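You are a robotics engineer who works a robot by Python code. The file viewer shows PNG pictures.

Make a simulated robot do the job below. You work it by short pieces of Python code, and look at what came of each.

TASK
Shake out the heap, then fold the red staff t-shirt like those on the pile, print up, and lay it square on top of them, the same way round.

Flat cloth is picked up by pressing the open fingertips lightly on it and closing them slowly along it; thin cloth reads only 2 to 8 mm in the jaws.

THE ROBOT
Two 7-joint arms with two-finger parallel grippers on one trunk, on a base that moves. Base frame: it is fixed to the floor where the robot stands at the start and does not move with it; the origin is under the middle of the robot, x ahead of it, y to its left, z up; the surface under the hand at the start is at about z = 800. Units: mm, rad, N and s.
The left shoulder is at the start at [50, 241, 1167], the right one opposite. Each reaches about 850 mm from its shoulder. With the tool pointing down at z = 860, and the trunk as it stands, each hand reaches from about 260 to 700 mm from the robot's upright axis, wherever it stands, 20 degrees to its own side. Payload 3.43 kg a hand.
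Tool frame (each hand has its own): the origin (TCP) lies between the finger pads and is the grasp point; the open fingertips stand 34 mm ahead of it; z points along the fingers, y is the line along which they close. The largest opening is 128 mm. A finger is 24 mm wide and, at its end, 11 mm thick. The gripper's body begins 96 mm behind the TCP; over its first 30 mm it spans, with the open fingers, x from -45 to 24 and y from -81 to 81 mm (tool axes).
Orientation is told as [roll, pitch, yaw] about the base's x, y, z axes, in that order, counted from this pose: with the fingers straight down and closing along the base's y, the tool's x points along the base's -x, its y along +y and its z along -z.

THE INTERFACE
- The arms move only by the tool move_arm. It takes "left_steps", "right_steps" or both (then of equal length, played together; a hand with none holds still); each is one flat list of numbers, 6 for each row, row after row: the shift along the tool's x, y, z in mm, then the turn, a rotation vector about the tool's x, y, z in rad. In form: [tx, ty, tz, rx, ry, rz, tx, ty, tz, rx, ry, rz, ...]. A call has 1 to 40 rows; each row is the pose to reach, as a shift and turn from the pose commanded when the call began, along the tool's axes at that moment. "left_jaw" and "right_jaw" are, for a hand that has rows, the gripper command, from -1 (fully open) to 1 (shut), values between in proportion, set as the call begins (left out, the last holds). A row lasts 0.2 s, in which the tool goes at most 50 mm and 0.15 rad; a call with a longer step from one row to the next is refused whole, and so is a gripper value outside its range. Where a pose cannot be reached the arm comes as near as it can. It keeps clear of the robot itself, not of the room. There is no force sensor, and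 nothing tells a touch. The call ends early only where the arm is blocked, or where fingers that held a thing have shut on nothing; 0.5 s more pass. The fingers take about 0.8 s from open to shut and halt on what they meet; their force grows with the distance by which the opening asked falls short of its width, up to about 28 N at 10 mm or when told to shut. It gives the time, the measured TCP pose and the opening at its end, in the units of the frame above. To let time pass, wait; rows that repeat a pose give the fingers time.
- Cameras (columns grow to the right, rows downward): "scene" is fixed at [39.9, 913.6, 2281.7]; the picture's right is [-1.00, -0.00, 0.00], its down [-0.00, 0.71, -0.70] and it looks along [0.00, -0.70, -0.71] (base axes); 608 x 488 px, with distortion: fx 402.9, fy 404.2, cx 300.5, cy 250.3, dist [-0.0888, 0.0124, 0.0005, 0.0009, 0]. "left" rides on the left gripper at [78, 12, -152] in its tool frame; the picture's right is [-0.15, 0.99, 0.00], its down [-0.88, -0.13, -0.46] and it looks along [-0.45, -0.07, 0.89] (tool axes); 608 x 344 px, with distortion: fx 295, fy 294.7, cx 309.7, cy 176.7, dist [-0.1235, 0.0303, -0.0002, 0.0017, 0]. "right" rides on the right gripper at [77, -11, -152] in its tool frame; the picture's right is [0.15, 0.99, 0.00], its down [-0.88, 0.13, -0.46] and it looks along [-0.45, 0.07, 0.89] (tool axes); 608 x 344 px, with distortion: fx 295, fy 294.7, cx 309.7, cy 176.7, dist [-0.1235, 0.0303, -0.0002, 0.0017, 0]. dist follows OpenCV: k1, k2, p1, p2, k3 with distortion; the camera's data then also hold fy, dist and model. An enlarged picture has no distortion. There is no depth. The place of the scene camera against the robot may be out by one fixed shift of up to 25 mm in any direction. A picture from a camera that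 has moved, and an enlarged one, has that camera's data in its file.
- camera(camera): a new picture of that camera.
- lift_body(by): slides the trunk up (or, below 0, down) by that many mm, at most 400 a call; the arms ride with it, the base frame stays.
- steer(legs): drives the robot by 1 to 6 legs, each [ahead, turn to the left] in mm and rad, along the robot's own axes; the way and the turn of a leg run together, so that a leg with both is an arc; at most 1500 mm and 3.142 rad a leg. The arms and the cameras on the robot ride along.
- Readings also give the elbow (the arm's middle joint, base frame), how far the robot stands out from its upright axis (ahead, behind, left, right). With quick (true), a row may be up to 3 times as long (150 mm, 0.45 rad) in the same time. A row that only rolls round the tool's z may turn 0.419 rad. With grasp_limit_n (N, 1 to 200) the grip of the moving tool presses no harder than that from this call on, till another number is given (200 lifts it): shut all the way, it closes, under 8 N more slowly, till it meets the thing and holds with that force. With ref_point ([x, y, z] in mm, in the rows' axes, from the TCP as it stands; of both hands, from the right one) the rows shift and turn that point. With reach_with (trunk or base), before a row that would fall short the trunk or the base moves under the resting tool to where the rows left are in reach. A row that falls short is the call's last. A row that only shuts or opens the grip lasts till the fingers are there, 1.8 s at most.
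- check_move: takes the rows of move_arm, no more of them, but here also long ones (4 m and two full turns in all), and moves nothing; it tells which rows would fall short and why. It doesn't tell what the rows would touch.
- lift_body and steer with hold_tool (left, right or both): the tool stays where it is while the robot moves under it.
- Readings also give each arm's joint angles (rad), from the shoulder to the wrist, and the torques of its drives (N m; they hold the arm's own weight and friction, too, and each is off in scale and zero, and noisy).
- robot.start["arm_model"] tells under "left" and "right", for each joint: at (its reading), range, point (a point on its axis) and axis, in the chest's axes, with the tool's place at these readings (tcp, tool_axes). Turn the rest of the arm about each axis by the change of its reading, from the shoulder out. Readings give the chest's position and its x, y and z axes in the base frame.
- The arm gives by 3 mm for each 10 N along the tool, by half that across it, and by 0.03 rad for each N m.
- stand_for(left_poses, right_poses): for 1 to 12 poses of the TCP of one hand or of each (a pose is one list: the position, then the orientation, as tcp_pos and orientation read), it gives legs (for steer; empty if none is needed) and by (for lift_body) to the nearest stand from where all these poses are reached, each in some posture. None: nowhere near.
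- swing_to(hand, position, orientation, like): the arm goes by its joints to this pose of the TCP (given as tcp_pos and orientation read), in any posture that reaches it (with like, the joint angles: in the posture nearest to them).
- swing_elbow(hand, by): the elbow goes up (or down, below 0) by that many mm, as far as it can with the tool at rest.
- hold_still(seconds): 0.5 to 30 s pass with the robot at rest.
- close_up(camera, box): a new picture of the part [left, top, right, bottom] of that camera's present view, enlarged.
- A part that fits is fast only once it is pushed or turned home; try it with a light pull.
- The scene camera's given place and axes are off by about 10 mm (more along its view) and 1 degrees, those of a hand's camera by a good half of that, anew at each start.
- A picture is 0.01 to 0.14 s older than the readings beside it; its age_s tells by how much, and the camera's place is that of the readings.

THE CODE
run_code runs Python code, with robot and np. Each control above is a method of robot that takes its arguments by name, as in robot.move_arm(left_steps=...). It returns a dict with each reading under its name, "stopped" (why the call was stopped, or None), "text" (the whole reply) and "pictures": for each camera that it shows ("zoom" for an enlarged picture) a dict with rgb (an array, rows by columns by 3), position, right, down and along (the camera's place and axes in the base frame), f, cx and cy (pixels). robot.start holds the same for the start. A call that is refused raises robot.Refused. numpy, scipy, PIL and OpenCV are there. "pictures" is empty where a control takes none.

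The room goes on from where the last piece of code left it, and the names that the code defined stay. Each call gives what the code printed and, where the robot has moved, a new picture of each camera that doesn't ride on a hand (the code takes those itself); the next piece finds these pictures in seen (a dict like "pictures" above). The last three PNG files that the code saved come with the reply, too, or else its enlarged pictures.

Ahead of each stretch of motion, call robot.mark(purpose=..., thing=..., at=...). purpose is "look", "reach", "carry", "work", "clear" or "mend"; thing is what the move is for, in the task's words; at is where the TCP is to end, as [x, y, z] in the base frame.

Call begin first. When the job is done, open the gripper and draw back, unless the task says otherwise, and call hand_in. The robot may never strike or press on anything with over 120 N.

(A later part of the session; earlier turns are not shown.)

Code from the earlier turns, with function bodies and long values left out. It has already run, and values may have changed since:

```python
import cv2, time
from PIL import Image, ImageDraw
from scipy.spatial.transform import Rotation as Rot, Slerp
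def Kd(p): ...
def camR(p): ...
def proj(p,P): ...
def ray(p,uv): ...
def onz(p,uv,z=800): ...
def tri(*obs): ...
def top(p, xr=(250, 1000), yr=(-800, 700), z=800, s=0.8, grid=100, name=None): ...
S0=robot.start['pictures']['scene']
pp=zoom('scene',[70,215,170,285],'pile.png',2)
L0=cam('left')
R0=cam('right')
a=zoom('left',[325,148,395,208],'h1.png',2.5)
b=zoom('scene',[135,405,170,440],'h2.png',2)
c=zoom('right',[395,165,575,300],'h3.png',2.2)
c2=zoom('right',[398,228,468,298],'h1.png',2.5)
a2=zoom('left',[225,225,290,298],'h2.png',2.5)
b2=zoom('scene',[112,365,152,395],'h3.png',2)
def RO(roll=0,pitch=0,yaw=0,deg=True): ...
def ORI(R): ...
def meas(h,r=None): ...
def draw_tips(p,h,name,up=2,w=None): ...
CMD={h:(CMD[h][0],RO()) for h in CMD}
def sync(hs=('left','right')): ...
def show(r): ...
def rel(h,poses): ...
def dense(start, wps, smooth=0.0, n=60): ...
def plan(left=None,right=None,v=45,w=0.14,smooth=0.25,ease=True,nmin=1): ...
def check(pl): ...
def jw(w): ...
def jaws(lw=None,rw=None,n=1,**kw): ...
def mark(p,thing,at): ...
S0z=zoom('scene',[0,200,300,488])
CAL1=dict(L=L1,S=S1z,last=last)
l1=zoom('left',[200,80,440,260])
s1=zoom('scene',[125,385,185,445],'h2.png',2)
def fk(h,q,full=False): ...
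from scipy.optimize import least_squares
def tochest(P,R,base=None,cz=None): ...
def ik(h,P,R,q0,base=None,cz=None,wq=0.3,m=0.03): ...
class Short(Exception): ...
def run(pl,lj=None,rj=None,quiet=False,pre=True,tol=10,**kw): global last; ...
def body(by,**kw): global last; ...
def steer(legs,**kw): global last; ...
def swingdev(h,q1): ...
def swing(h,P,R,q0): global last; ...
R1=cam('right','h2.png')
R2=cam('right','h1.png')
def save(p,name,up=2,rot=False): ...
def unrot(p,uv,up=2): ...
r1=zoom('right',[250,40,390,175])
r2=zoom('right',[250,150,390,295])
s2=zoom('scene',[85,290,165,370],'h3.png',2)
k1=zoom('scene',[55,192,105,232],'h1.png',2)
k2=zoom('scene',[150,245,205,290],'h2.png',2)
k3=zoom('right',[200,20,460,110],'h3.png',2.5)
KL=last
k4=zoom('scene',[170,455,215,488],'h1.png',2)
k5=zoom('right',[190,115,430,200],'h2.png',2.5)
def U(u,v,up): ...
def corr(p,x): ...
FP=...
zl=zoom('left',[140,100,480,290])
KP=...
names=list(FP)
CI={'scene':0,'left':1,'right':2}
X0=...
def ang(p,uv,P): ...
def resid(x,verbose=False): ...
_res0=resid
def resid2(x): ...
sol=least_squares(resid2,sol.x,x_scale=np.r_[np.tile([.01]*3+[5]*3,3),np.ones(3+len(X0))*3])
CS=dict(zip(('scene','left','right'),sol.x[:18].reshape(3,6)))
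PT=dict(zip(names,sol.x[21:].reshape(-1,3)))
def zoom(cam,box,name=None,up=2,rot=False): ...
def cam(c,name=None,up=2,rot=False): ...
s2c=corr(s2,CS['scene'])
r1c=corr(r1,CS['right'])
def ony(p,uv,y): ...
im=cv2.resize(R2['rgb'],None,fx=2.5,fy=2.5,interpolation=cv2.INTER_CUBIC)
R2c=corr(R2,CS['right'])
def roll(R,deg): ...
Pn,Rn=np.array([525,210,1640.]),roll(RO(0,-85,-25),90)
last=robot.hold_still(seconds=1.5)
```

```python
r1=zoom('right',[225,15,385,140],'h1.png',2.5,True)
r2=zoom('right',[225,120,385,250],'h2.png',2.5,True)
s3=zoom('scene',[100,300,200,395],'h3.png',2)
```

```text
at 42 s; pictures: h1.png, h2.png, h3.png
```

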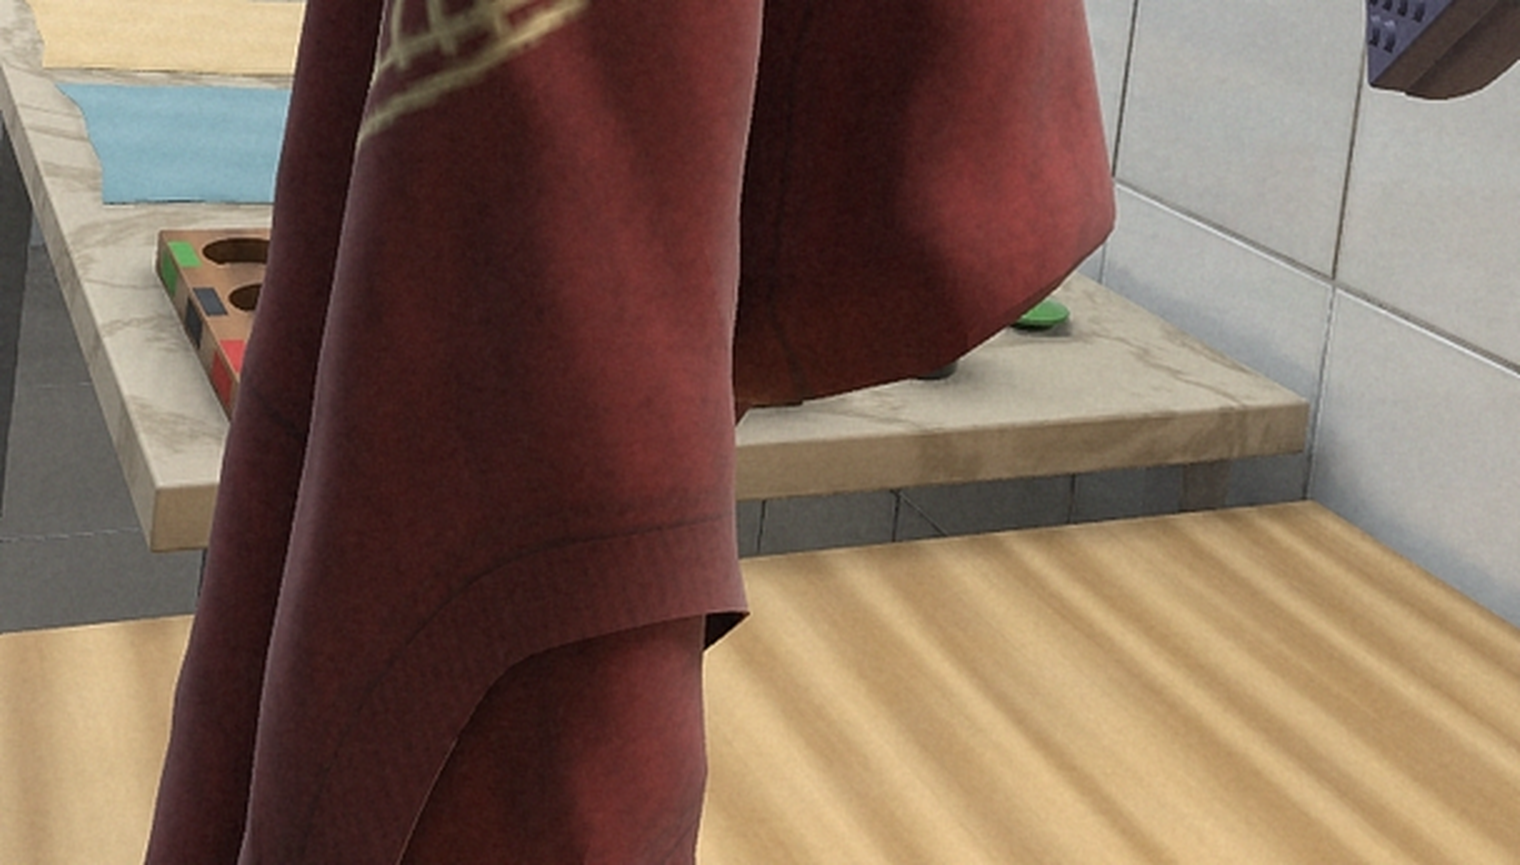

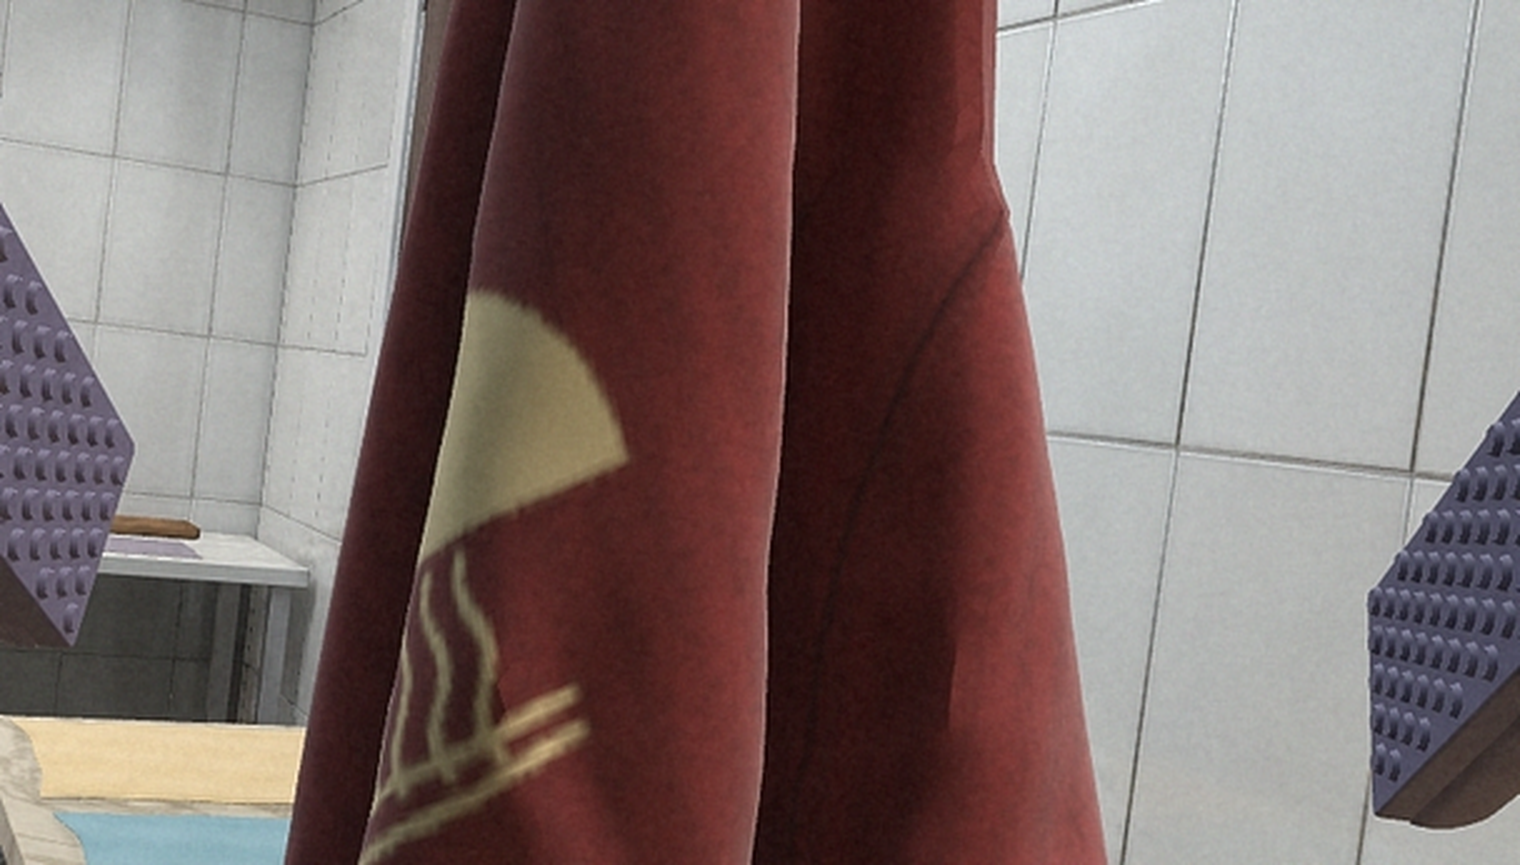

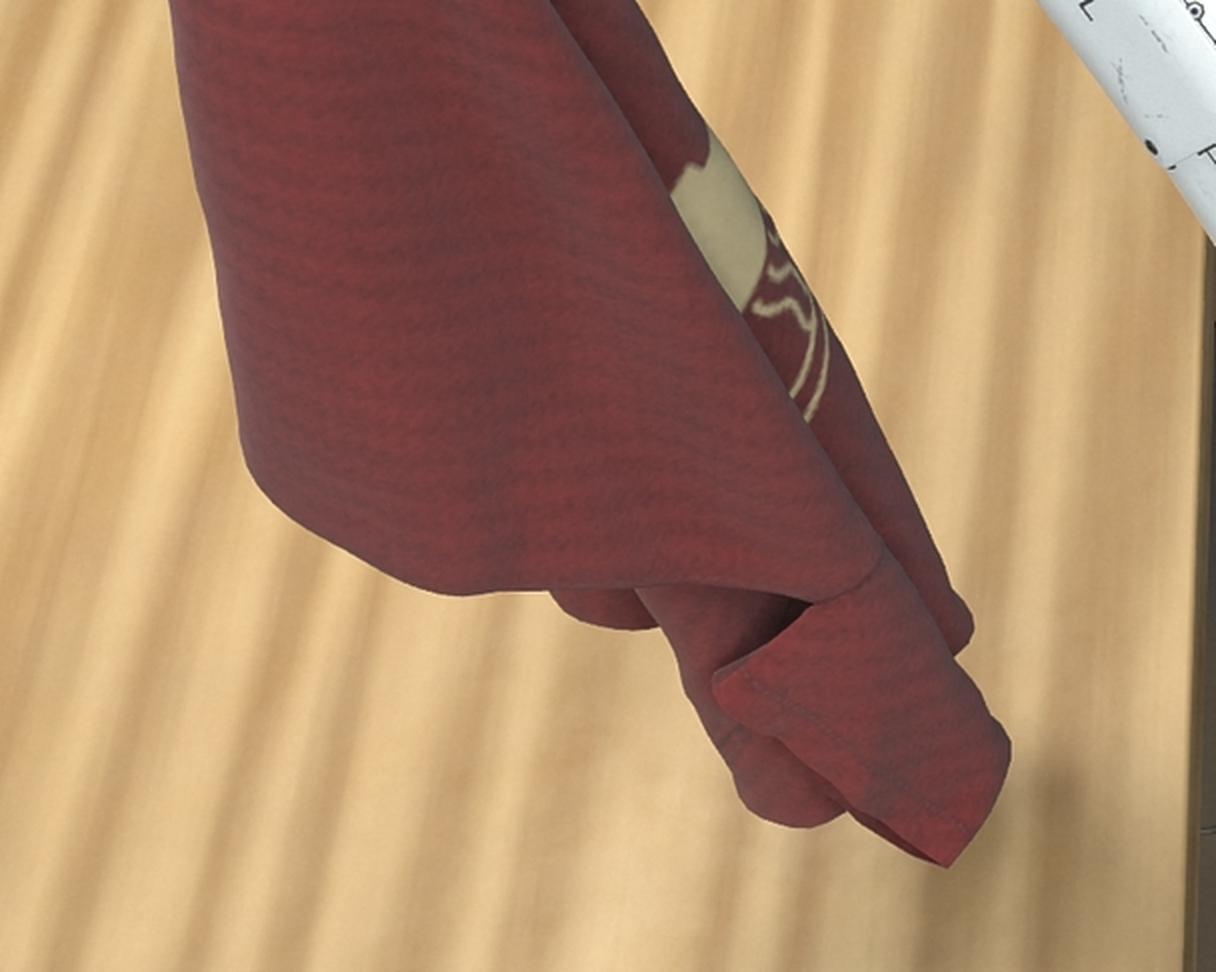

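```python
TH=np.radians(6.72);uu=np.array([np.cos(TH),np.sin(TH),0]);vv=np.array([-np.sin(TH),np.cos(TH),0])
O=np.array([363.6,539.2,0])+vv*((np.array([2.9,1.2,0])-[363.6,539.2,0])@vv)
def T(d,v,z): return O+uu*d+vv*v+np.array([0,0,z])
def toT(P): P=np.asarray(P,float)-O;return np.array([P@uu,P@vv,P[2]])
def RT(roll=0,pitch=0,yaw=0): return RO(roll,pitch,yaw+np.degrees(TH))
print('O',O,{k:toT(PT[k]) for k in('FL','FR','BL','BR','p1','p2')})
R0c=corr(R0,CS['right']);R1c=corr(R1,CS['right']);S0c=corr(S0,CS['scene'])
for uv in[(140,66),(452,67),(115,80),(472,82)]:print(toT(onz(R0c,uv,25)))
print(toT(onz(S0c,(222,309),25)))
for nm,p,uv in[('lobe',r1,(1113,230)),('sh',r1,(800,402)),('pit',r2,(1005,213))]:
    print(nm,[ony(p,unrot(p,uv,2.5),y) for y in(100,130,160,190)])
print('bowl',[ony(r2,unrot(r2,(627,463),2.5),y) for y in(100,130,160,190)])
print('collar',tri((r1,unrot(r1,(748,613),2.5)),(s3,U(972,630,2))))
zoom('scene',[195,225,260,330],'h1.png',1.5)
```

```text
O [421.2  50.5   0. ] {'FL': array([  0. , 492.1, 799.3]), 'FR': array([  -0. , -844. ,  799.3]), 'BL': array([731.4, 491.9, 799.8]), 'BR': array([ 732.3, -847.4,  799.8]), 'p1': array([ 283. , -713.5,  806.1]), 'p2': array([ 294.8, -720.2,  822. ])}
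[  50.8 -796.6   25. ]
[ 44.1 441.5  25. ]
[ 102.5 -919.5   25. ]
[ 98.  538.2  25. ]
[  51.1 -806.1   25. ]
lobe [array([ 619.5,  100. , 1106.3]), array([ 638.2,  130. , 1097.1]), array([ 656.9,  160. , 1088. ]), array([ 675.6,  190. , 1078.9])]
sh [array([ 557.9,  100. , 1072.3]), array([ 570.9,  130. , 1060. ]), array([ 583.9,  160. , 1047.8]), array([ 596.9,  190. , 1035.5])]
pit [array([ 575.6,  100. , 1245.6]), array([ 590.2,  130. , 1249.4]), array([ 604.8,  160. , 1253.2]), array([ 619.4,  190. , 1257. ])]
bowl [array([ 509.3,  100. , 1192.2]), array([ 517.8,  130. , 1191.1]), array([ 526.3,  160. , 1189.9]), array([ 534.7,  190. , 1188.8])]
collar (array([518.5, 171.9, 974.7]), [65.5, 65.5])
at 42 s; pictures: h1.png
```

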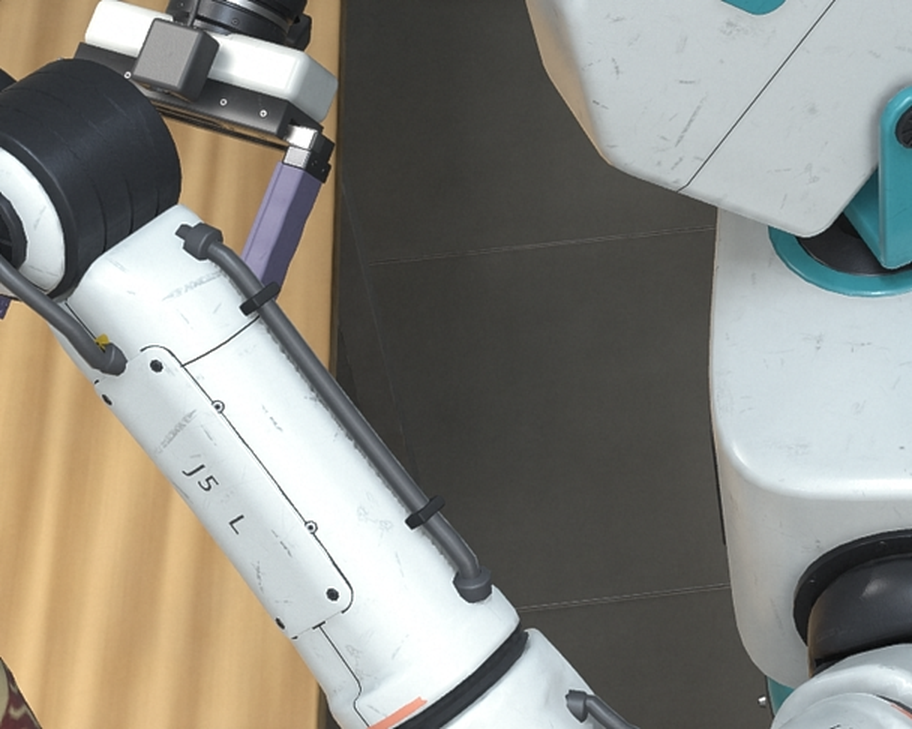

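```python
mark('reach','sleeve of the red staff t-shirt',[705,0,1200])
r1old,r2old=r1,r2
steer([[220,0.117]],hold_tool='left')
print(last['text'][-300:])
print('base in table frame',toT(last['robot x, y, heading'][:2]+[0]))
R4=cam('right','h1.png',rot=True);s4=zoom('scene',[50,200,230,400],'h2.png',2)
```

```text
t 47.0 stopped: None
  left [523.6, 215.1, 1641.1] [  85.    -0.3 -114.5] w 4.5 cmd [ 523.6  215.1 1641.1] elb [217.0, 488.0, 1435.0] q [-0.0, 2.24, 1.34, 1.65, 2.07, -1.07, -1.03]
  right [694.1, 0.3, 1199.7] [ -0.2 -60.1  75.1] w 128.1 cmd [ 694.1    0.3 1199.7] elb [512.9, -443.0, 1201.0] q [1.37, 0.98, -1.02, 2.03, 1.8, -0.92, -0.17]
  base [220.8, 13.4, 0.122] chest [219.2, 13.3, 1227.4] out [550.0, 280.0, 540.0, 560.0]
, 0.77, -0.07]
right_elbow: [512.9, -443.0, 1201.0]
trunk travel left (down, up): [-399.0, 2.0]
robot x, y, heading: [220.8, 13.4, 0.122]
stands out: [550.0, 280.0, 540.0, 560.0]
chest position: [219.2, 13.3, 1227.4]
chest axes: [[0.9926, 0.1211, 0.0], [-0.1211, 0.9926, 0.0001], [0.0, -0.0001, 1.0]]
base in table frame [-203.3  -13.4    0. ]
at 48 s; pictures: scene, h1.png, h2.png
```

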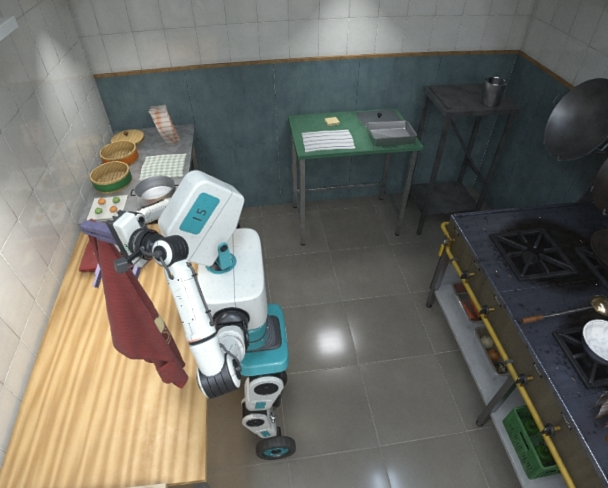

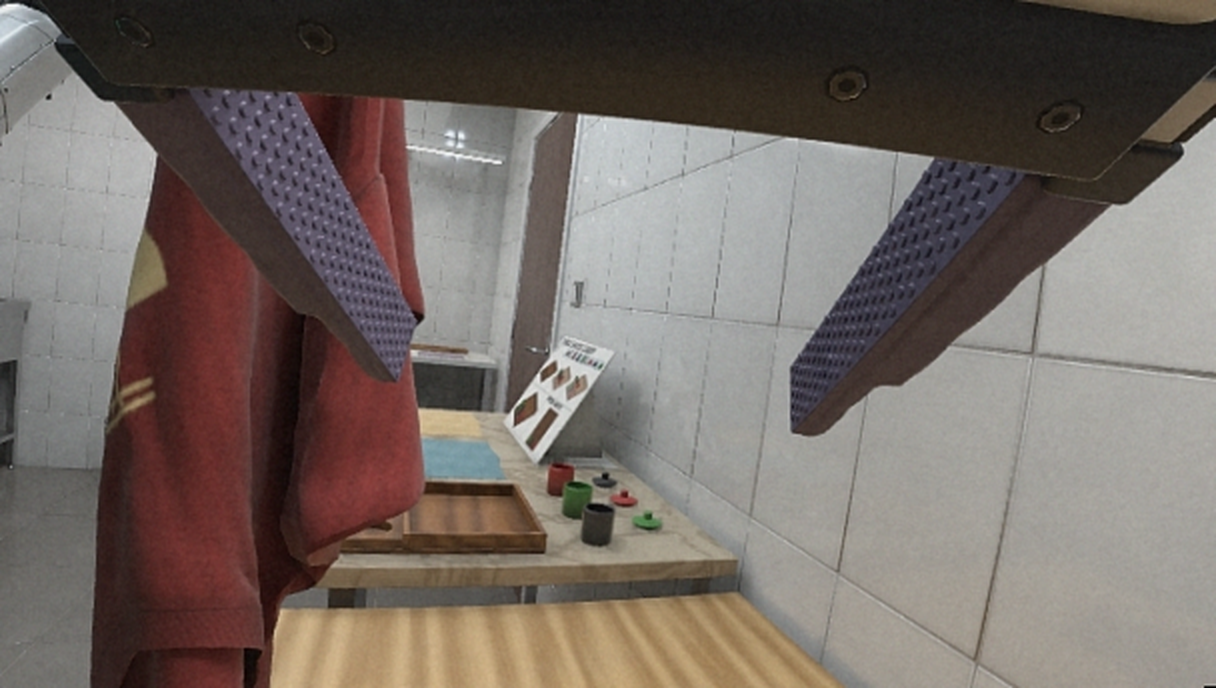

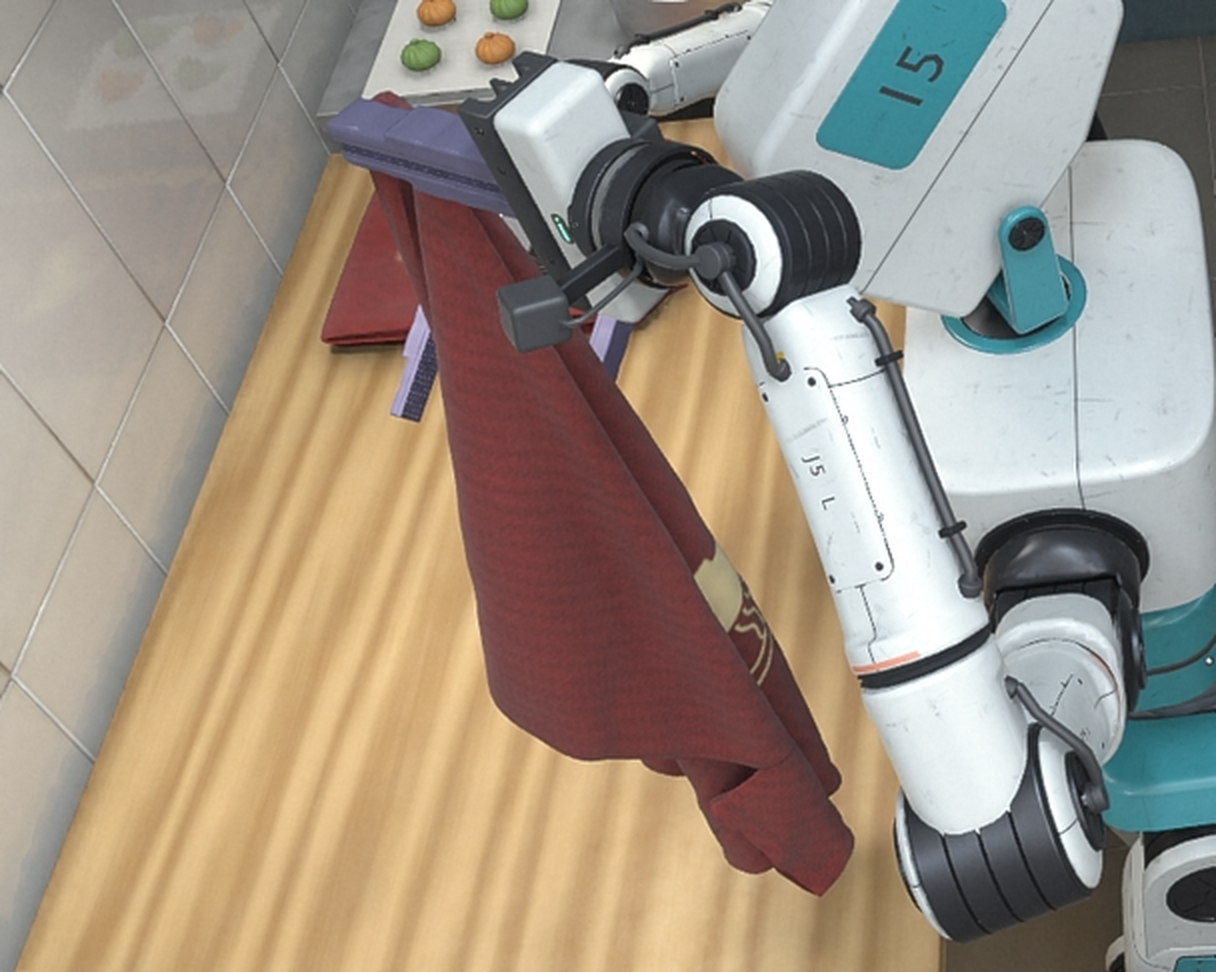

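```python
r3=zoom('right',[370,30,510,150],'h1.png',2.5,True)
r4=zoom('right',[370,140,510,290],'h2.png',2.5,True)
```

```text
at 48 s; pictures: h1.png, h2.png
```

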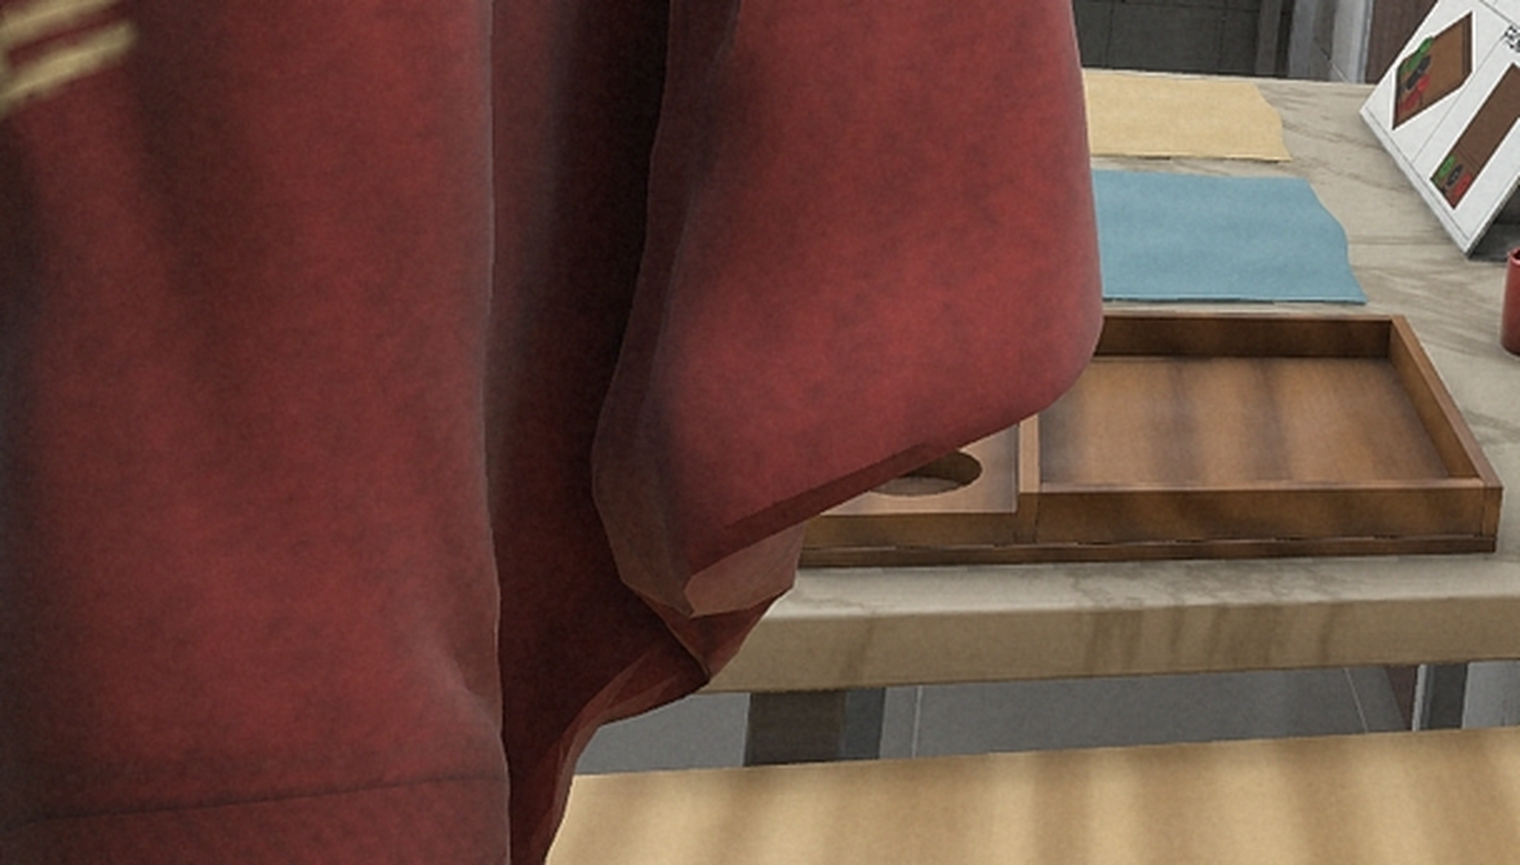

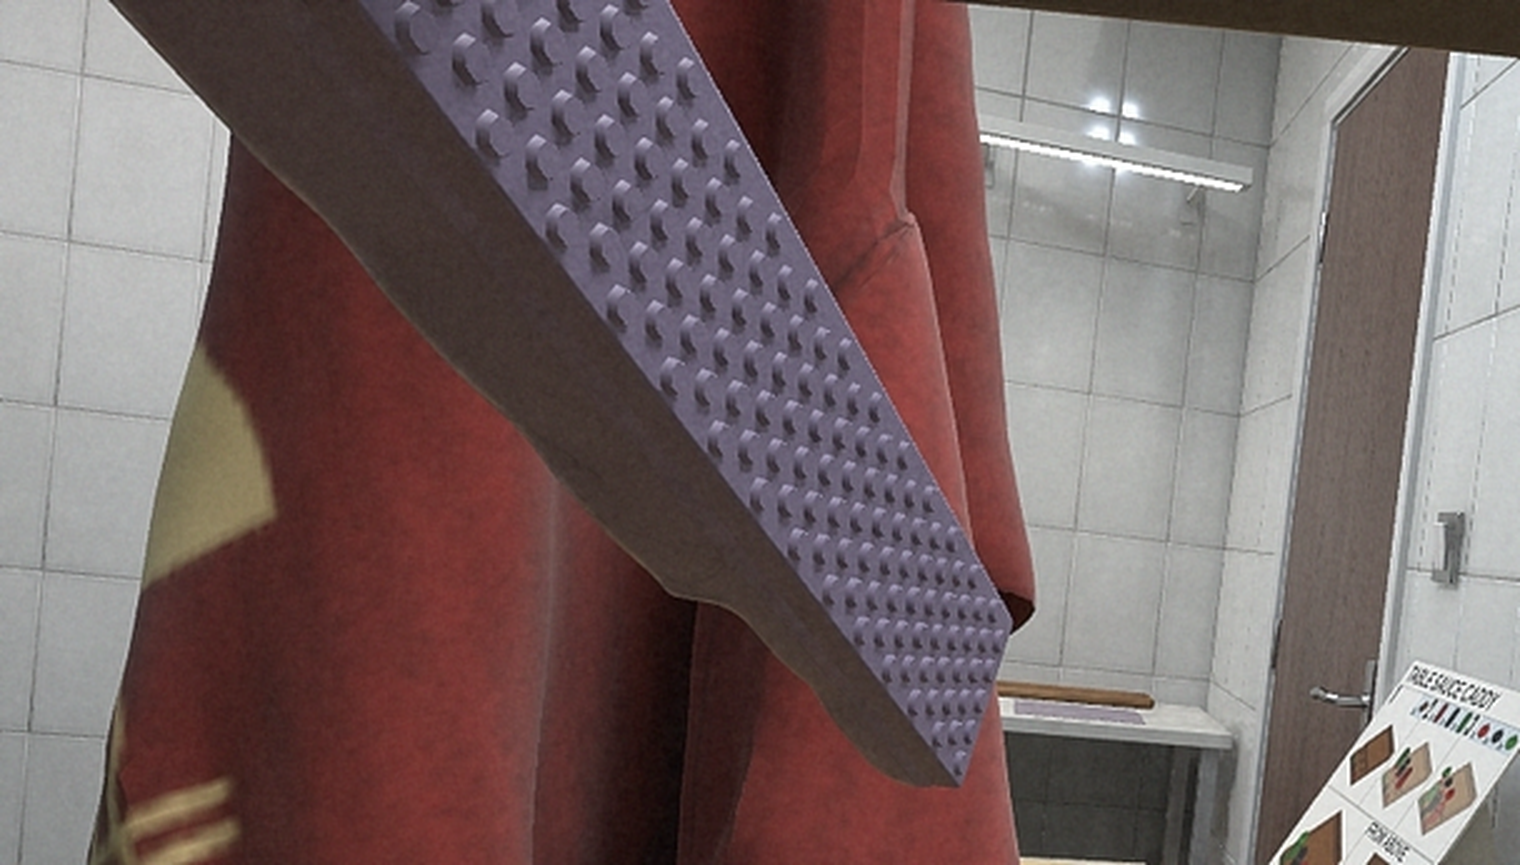

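```python
def t2(pa,ua,pb,ub,up=2.5): return tri((pa,unrot(pa,ua,up)),(pb,unrot(pb,ub,up)))
print('pit',t2(r2old,(1005,213),r4,(910,217)))
print('bowl',t2(r2old,(627,463),r4,(275,516)))
print('shoulder',t2(r1old,(800,402),r3,(708,680)))
print('mid',t2(r1old,(945,370),r3,(690,612)))
print('lobe',t2(r1old,(1113,235),r3,(1075,385)))
print('collar',tri((r1old,unrot(r1old,(748,613),2.5)),(R4,unrot(R4,(262,648),2))))
print('hem corner B?',[ony(r4,unrot(r4,(1033,605),2.5),y) for y in (200,250,300)])
print(r3['position'],r1old['position'])
```

```text
pit (array([ 605.4,  160.4, 1256.4]), [3.1, 3.1])
bowl (array([ 518.6,  133. , 1191.3]), [0.3, 0.3])
shoulder (array([ 588.9,  168. , 1039.5]), [4.7, 4.7])
mid (array([ 596.9,  118.6, 1070.3]), [0.7, 0.7])
lobe (array([ 643.3,  138.6, 1094.9]), [1.4, 1.4])
collar (array([ 569.9,  141.2, 1010.3]), [0.2, 0.2])
hem corner B? [array([ 631.9,  200. , 1187.7]), array([ 627.8,  250. , 1185.4]), array([ 623.7,  300. , 1183.1])]
[ 661.2 -158.5 1204.2] [ 417.9 -223.5 1204.6]
at 48 s; pictures: none, as the robot has not moved
```

```python
Rg=RO(0,-74,95);tip=np.array([613,166,1082.]);Pg=tip-34*Rg[:,2]
mark('reach','shoulder of the red staff t-shirt',Pg)
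run(plan(right=[(Pg-85*Rg[:,2],Rg)]),rj=jw(76))
r5=zoom('right',[170,0,450,230],'h1.png',2.5,True)
im=cv2.resize(r5['rgb'],None,fx=2.5,fy=2.5,interpolation=cv2.INTER_CUBIC)
for s in(-1,1):
    q=((proj(r5,[tip+Rg@np.array([x,s*w,0]) for x,w in((12,38),(-12,38),(-12,49),(12,49))])+.5)*2.5).astype(int);cv2.polylines(im,[q],True,(0,255,0),1)
for P in([589,168,1040],[597,119,1070],[643,139,1095]):
    q=((proj(r5,P)+.5)*2.5).astype(int);cv2.circle(im,tuple(int(v) for v in q),4,(255,255,0),1)
Image.fromarray(im).rotate(180).save('h1.png')
```

```text
t 49.1 stopped: None
  left [524.1, 215.2, 1640.9] [  85.    -0.3 -114.5] w 4.5 cmd [ 523.6  215.1 1641.1] elb [218.0, 488.0, 1436.0] q [-0.0, 2.24, 1.34, 1.65, 2.07, -1.07, -1.03]
  right [623.3, 52.5, 1114.7] [  0.3 -73.9  94.6] w 75.6 cmd [ 623.    52.  1114.8] elb [498.0, -428.0, 1112.0] q [0.93, 0.89, -0.96, 2.05, 2.07, -0.75, -0.82]
  base [220.9, 13.5, 0.122] chest [219.3, 13.4, 1227.4] out [470.0, 280.0, 540.0, 540.0]
at 49 s; pictures: scene, h1.png
```

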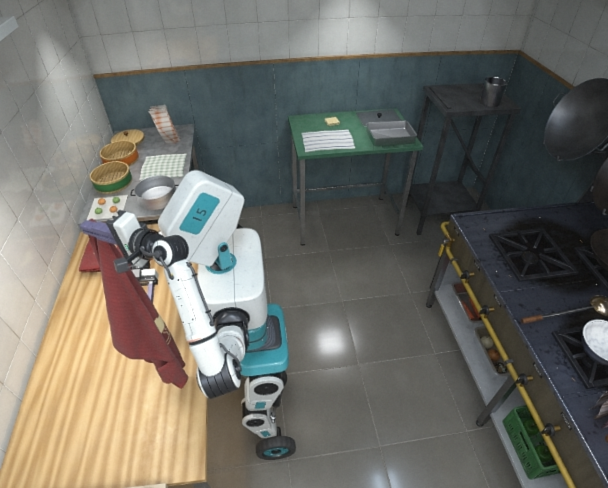

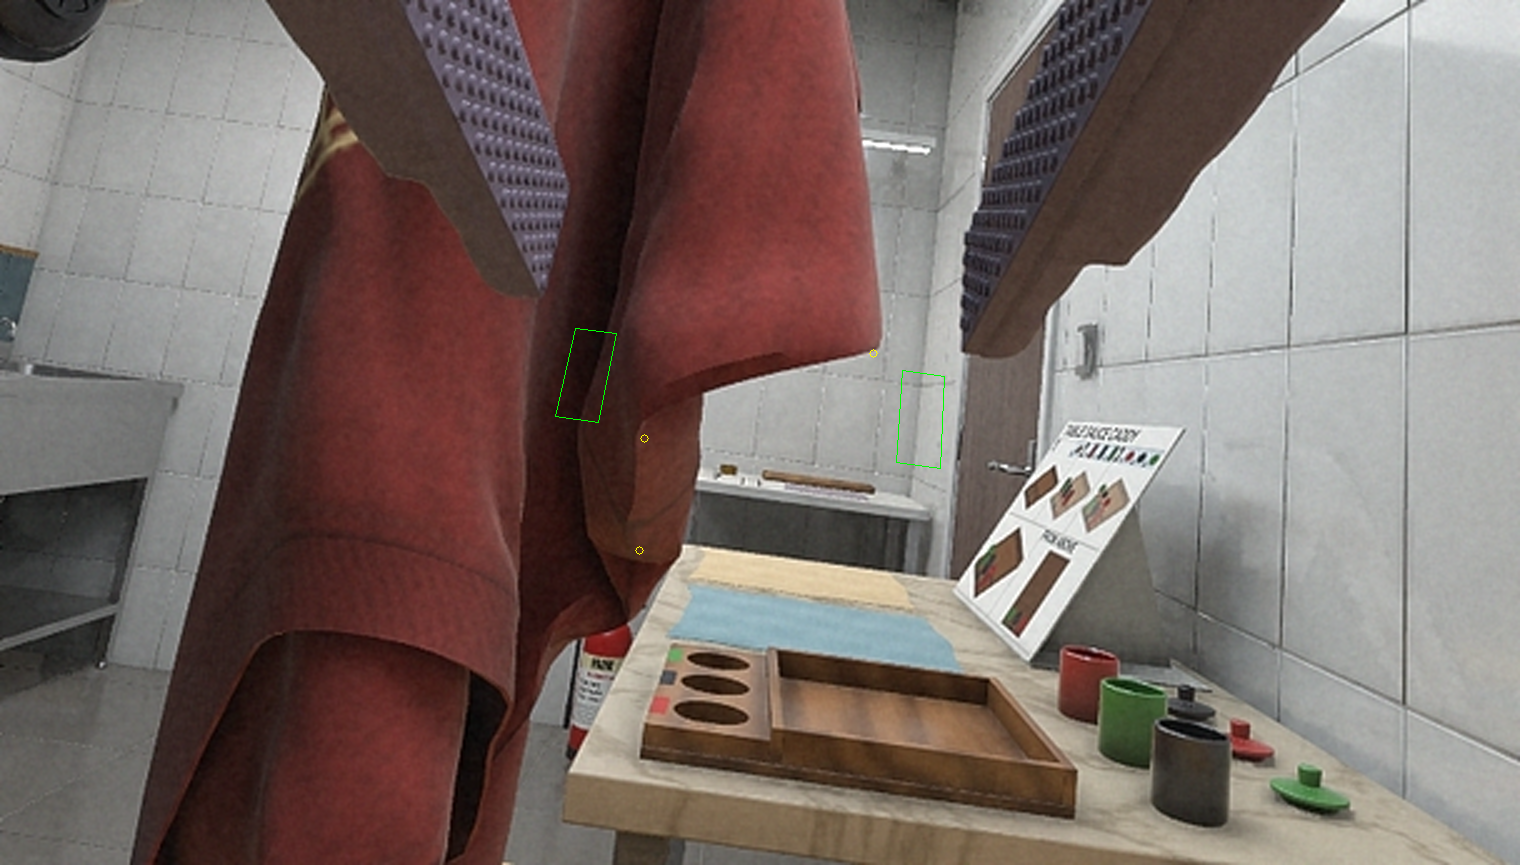

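```python
tip=np.array([608,172,1072.]);Pg=tip-34*Rg[:,2]
mark('reach','shoulder of the red staff t-shirt',Pg)
run(plan(right=[(Pg-60*Rg[:,2],Rg),(Pg,Rg)],v=25),rj=jw(84),quiet=True)
zoom('right',[170,20,450,250],'h1.png',2.5,True)
jaws(rw=0)
zoom('right',[170,20,450,250],'h2.png',2.5,True)
```

```text
t 53.4 stopped: None
  left [524.0, 215.3, 1641.0] [  85.    -0.3 -114.5] w 4.5 cmd [ 523.6  215.1 1641.1] elb [218.0, 488.0, 1435.0] q [-0.0, 2.24, 1.34, 1.65, 2.07, -1.07, -1.03]
  right [611.1, 140.1, 1081.1] [  0.2 -74.   94.7] w 3.6 cmd [ 610.8  139.4 1081.4] elb [537.0, -367.0, 1094.0] q [1.0, 0.66, -1.16, 1.98, 1.79, -0.59, -0.63]
  base [220.8, 13.5, 0.122] chest [219.3, 13.4, 1227.0] out [470.0, 280.0, 540.0, 480.0]
at 54 s; pictures: scene, h1.png, h2.png
```

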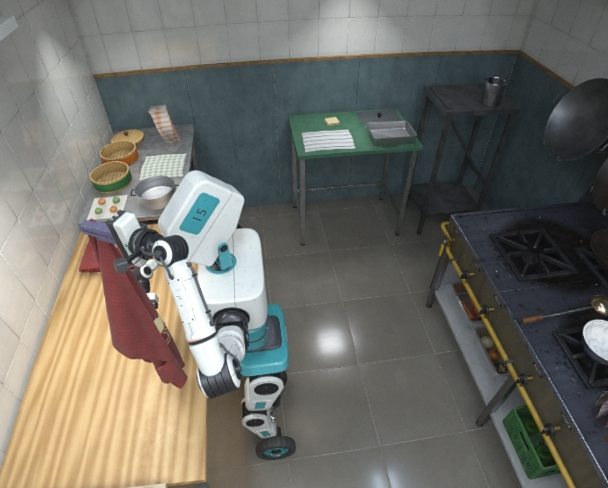

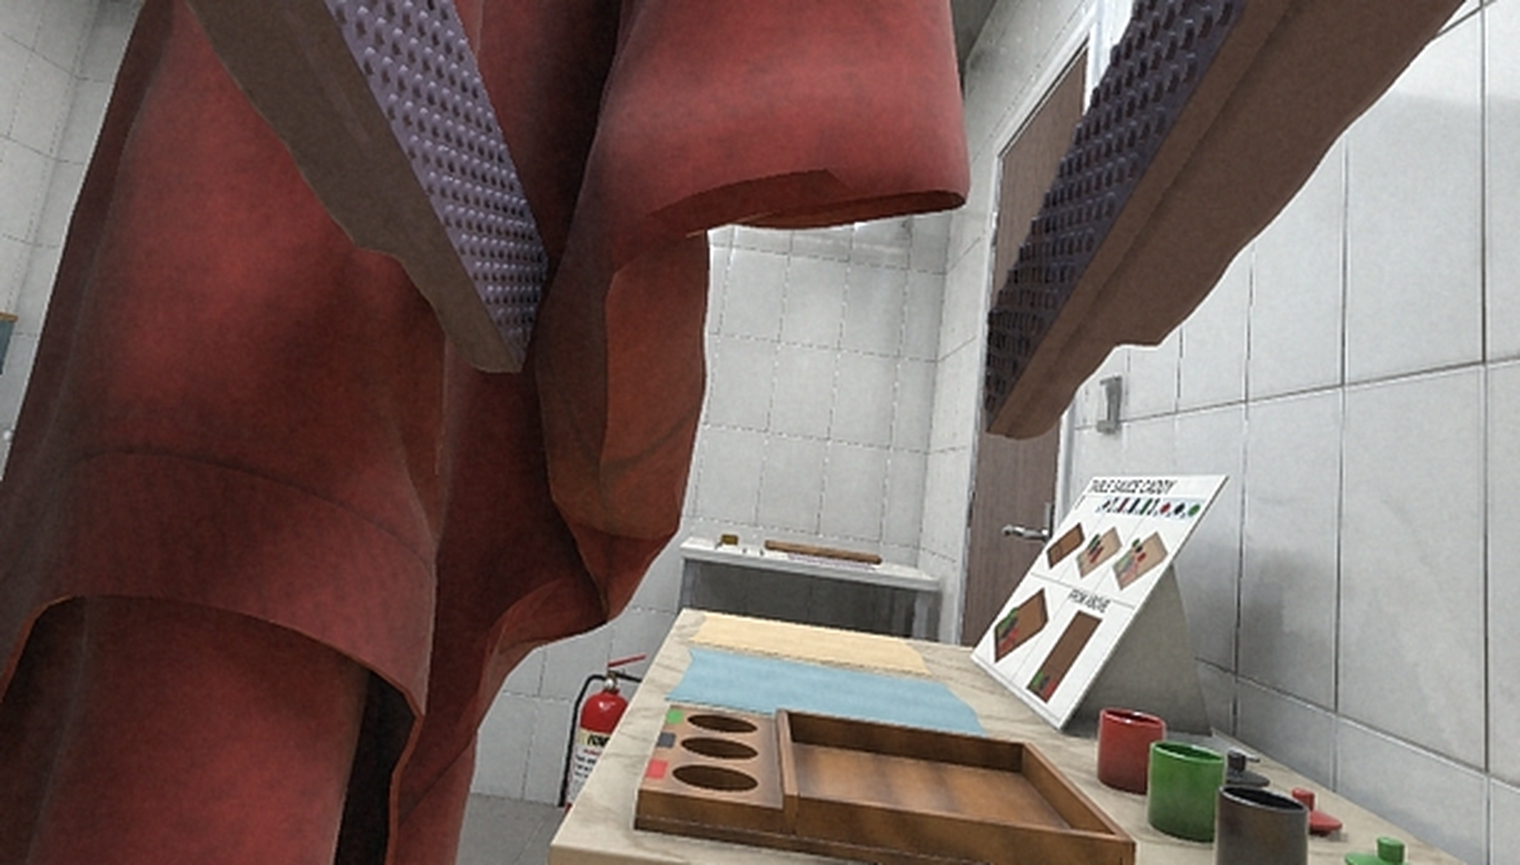

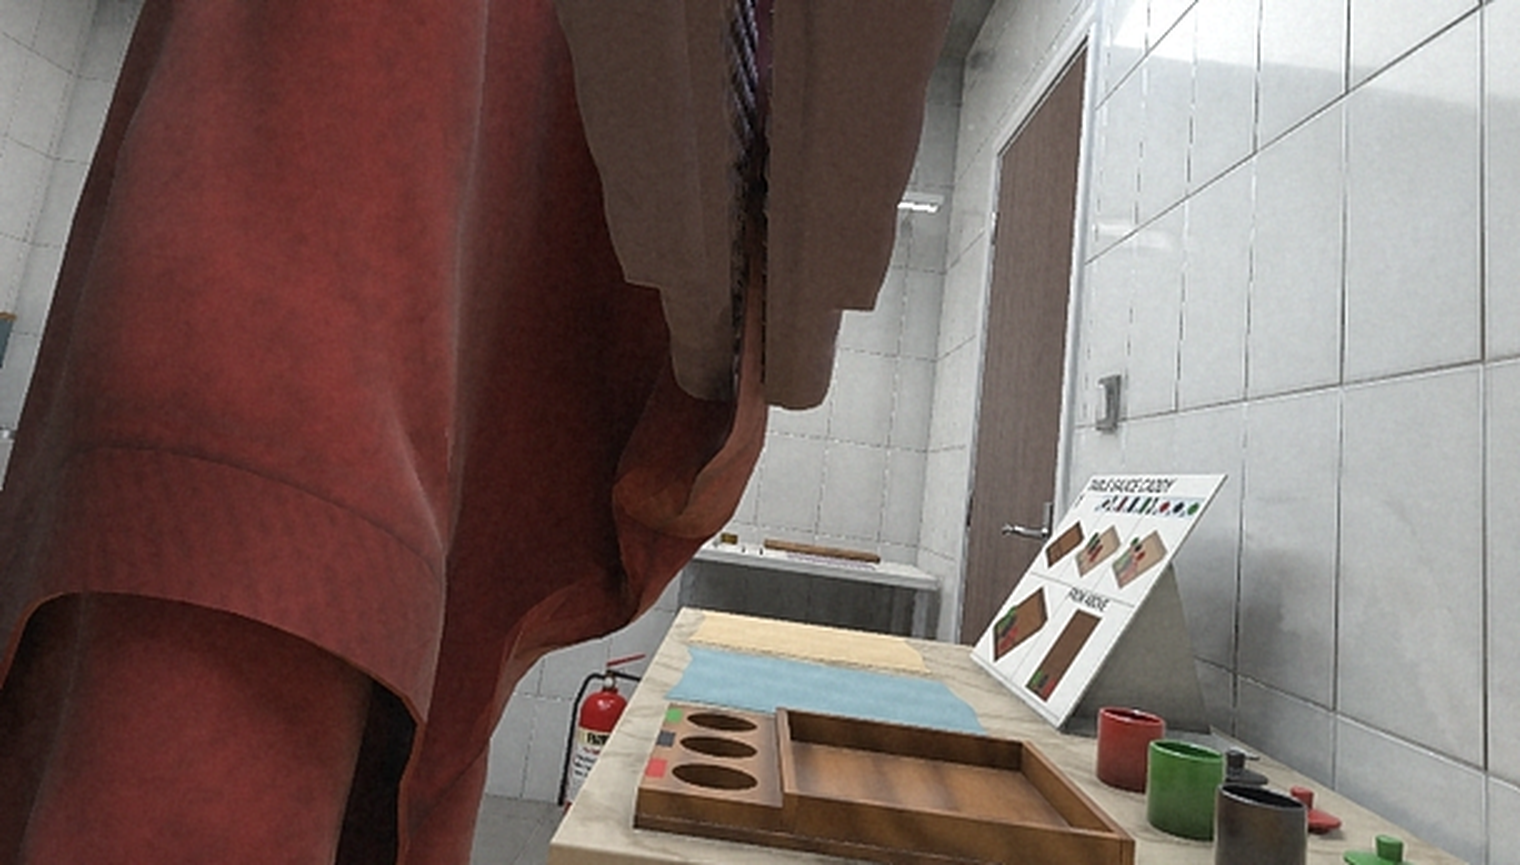

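```python
def tcp(tip,R): return (np.asarray(tip,float)-34*R[:,2],R)
def tipof(h): return CMD[h][0]+34*CMD[h][1][:,2]
def slerp(Ra,Rb,t): return Slerp([0,1],Rot.from_matrix([Ra,Rb]))(t).as_matrix()
tl,tr=tipof('left'),tipof('right');print(toT(tl),toT(tr),np.linalg.norm(tl-tr))
V0=-13
RL1=roll(RT(0,-85,-8),90);RR1=roll(RT(0,-80,8),-90)
tl1=T(300,V0+280,1520);tr1=T(300,V0-280,1520)
wl=[];wr=[]
d0=(tr-tl)/np.linalg.norm(tr-tl);d1=(tr1-tl1)/560
for t in np.linspace(0,1,7)[1:]:
    pl_=tl+(tl1-tl)*t+np.array([0,0,40*np.sin(np.pi*t)]);d=d0*(1-t)+d1*t;d/=np.linalg.norm(d)
    wl.append(tcp(pl_,slerp(CMD['left'][1],RL1,t)));wr.append(tcp(pl_+d*(560-20*np.sin(np.pi*t)),slerp(CMD['right'][1],RR1,t)))
    print(toT(wl[-1][0]),toT(wr[-1][0]))
pl=plan(left=wl,right=wr);check(pl)
```

```text
[ 149.9  133.9 1638.2] [ 199.8   98.8 1072. ] 569.4238458149882
[ 144.9  171.7 1641.4] [ 214.2  -13.6 1122.2]
[ 168.9  191.8 1636.4] [ 227.4 -114.2 1178.5]
[ 193.1  211.8 1622. ] [ 236.9 -214.4 1267.2]
[ 217.4  231.8 1597. ] [ 244.6 -281.7 1373.4]
[ 241.8  251.8 1562.7] [ 253.9 -304.9 1464.9]
[ 266.5  271.7 1523. ] [ 266.8 -297.7 1525.9]
every row is in reach
at 54 s; pictures: scene
```

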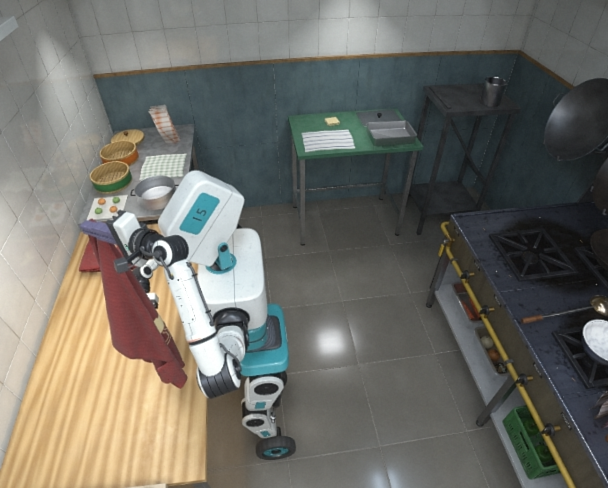

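```python
mark('work','shake out the red staff t-shirt',wr[-1][0])
run(pl)
zoom('scene',[20,150,260,420],'h1.png',2)
cam('left','h2.png');cam('right','h3.png')
```

```text
t 57.6 stopped: None
  left [654.4, 351.5, 1523.0] [ 84.9  -0.2 -91.7] w 4.5 cmd [ 654.   351.5 1523. ] elb [228.0, 527.0, 1384.0] q [-0.06, 2.05, 0.98, 1.94, 1.47, -0.93, -0.74]
  right [721.2, -214.0, 1525.3] [-80.2   0.1 104.6] w 3.3 cmd [ 721.  -213.9 1525.9] elb [483.0, -450.0, 1323.0] q [2.05, 0.99, -0.82, 1.87, 1.22, -1.54, -0.91]
  base [220.8, 13.4, 0.122] chest [219.3, 13.2, 1227.2] out [510.0, 280.0, 580.0, 560.0]
at 60 s; pictures: scene, h1.png, h2.png, h3.png
```

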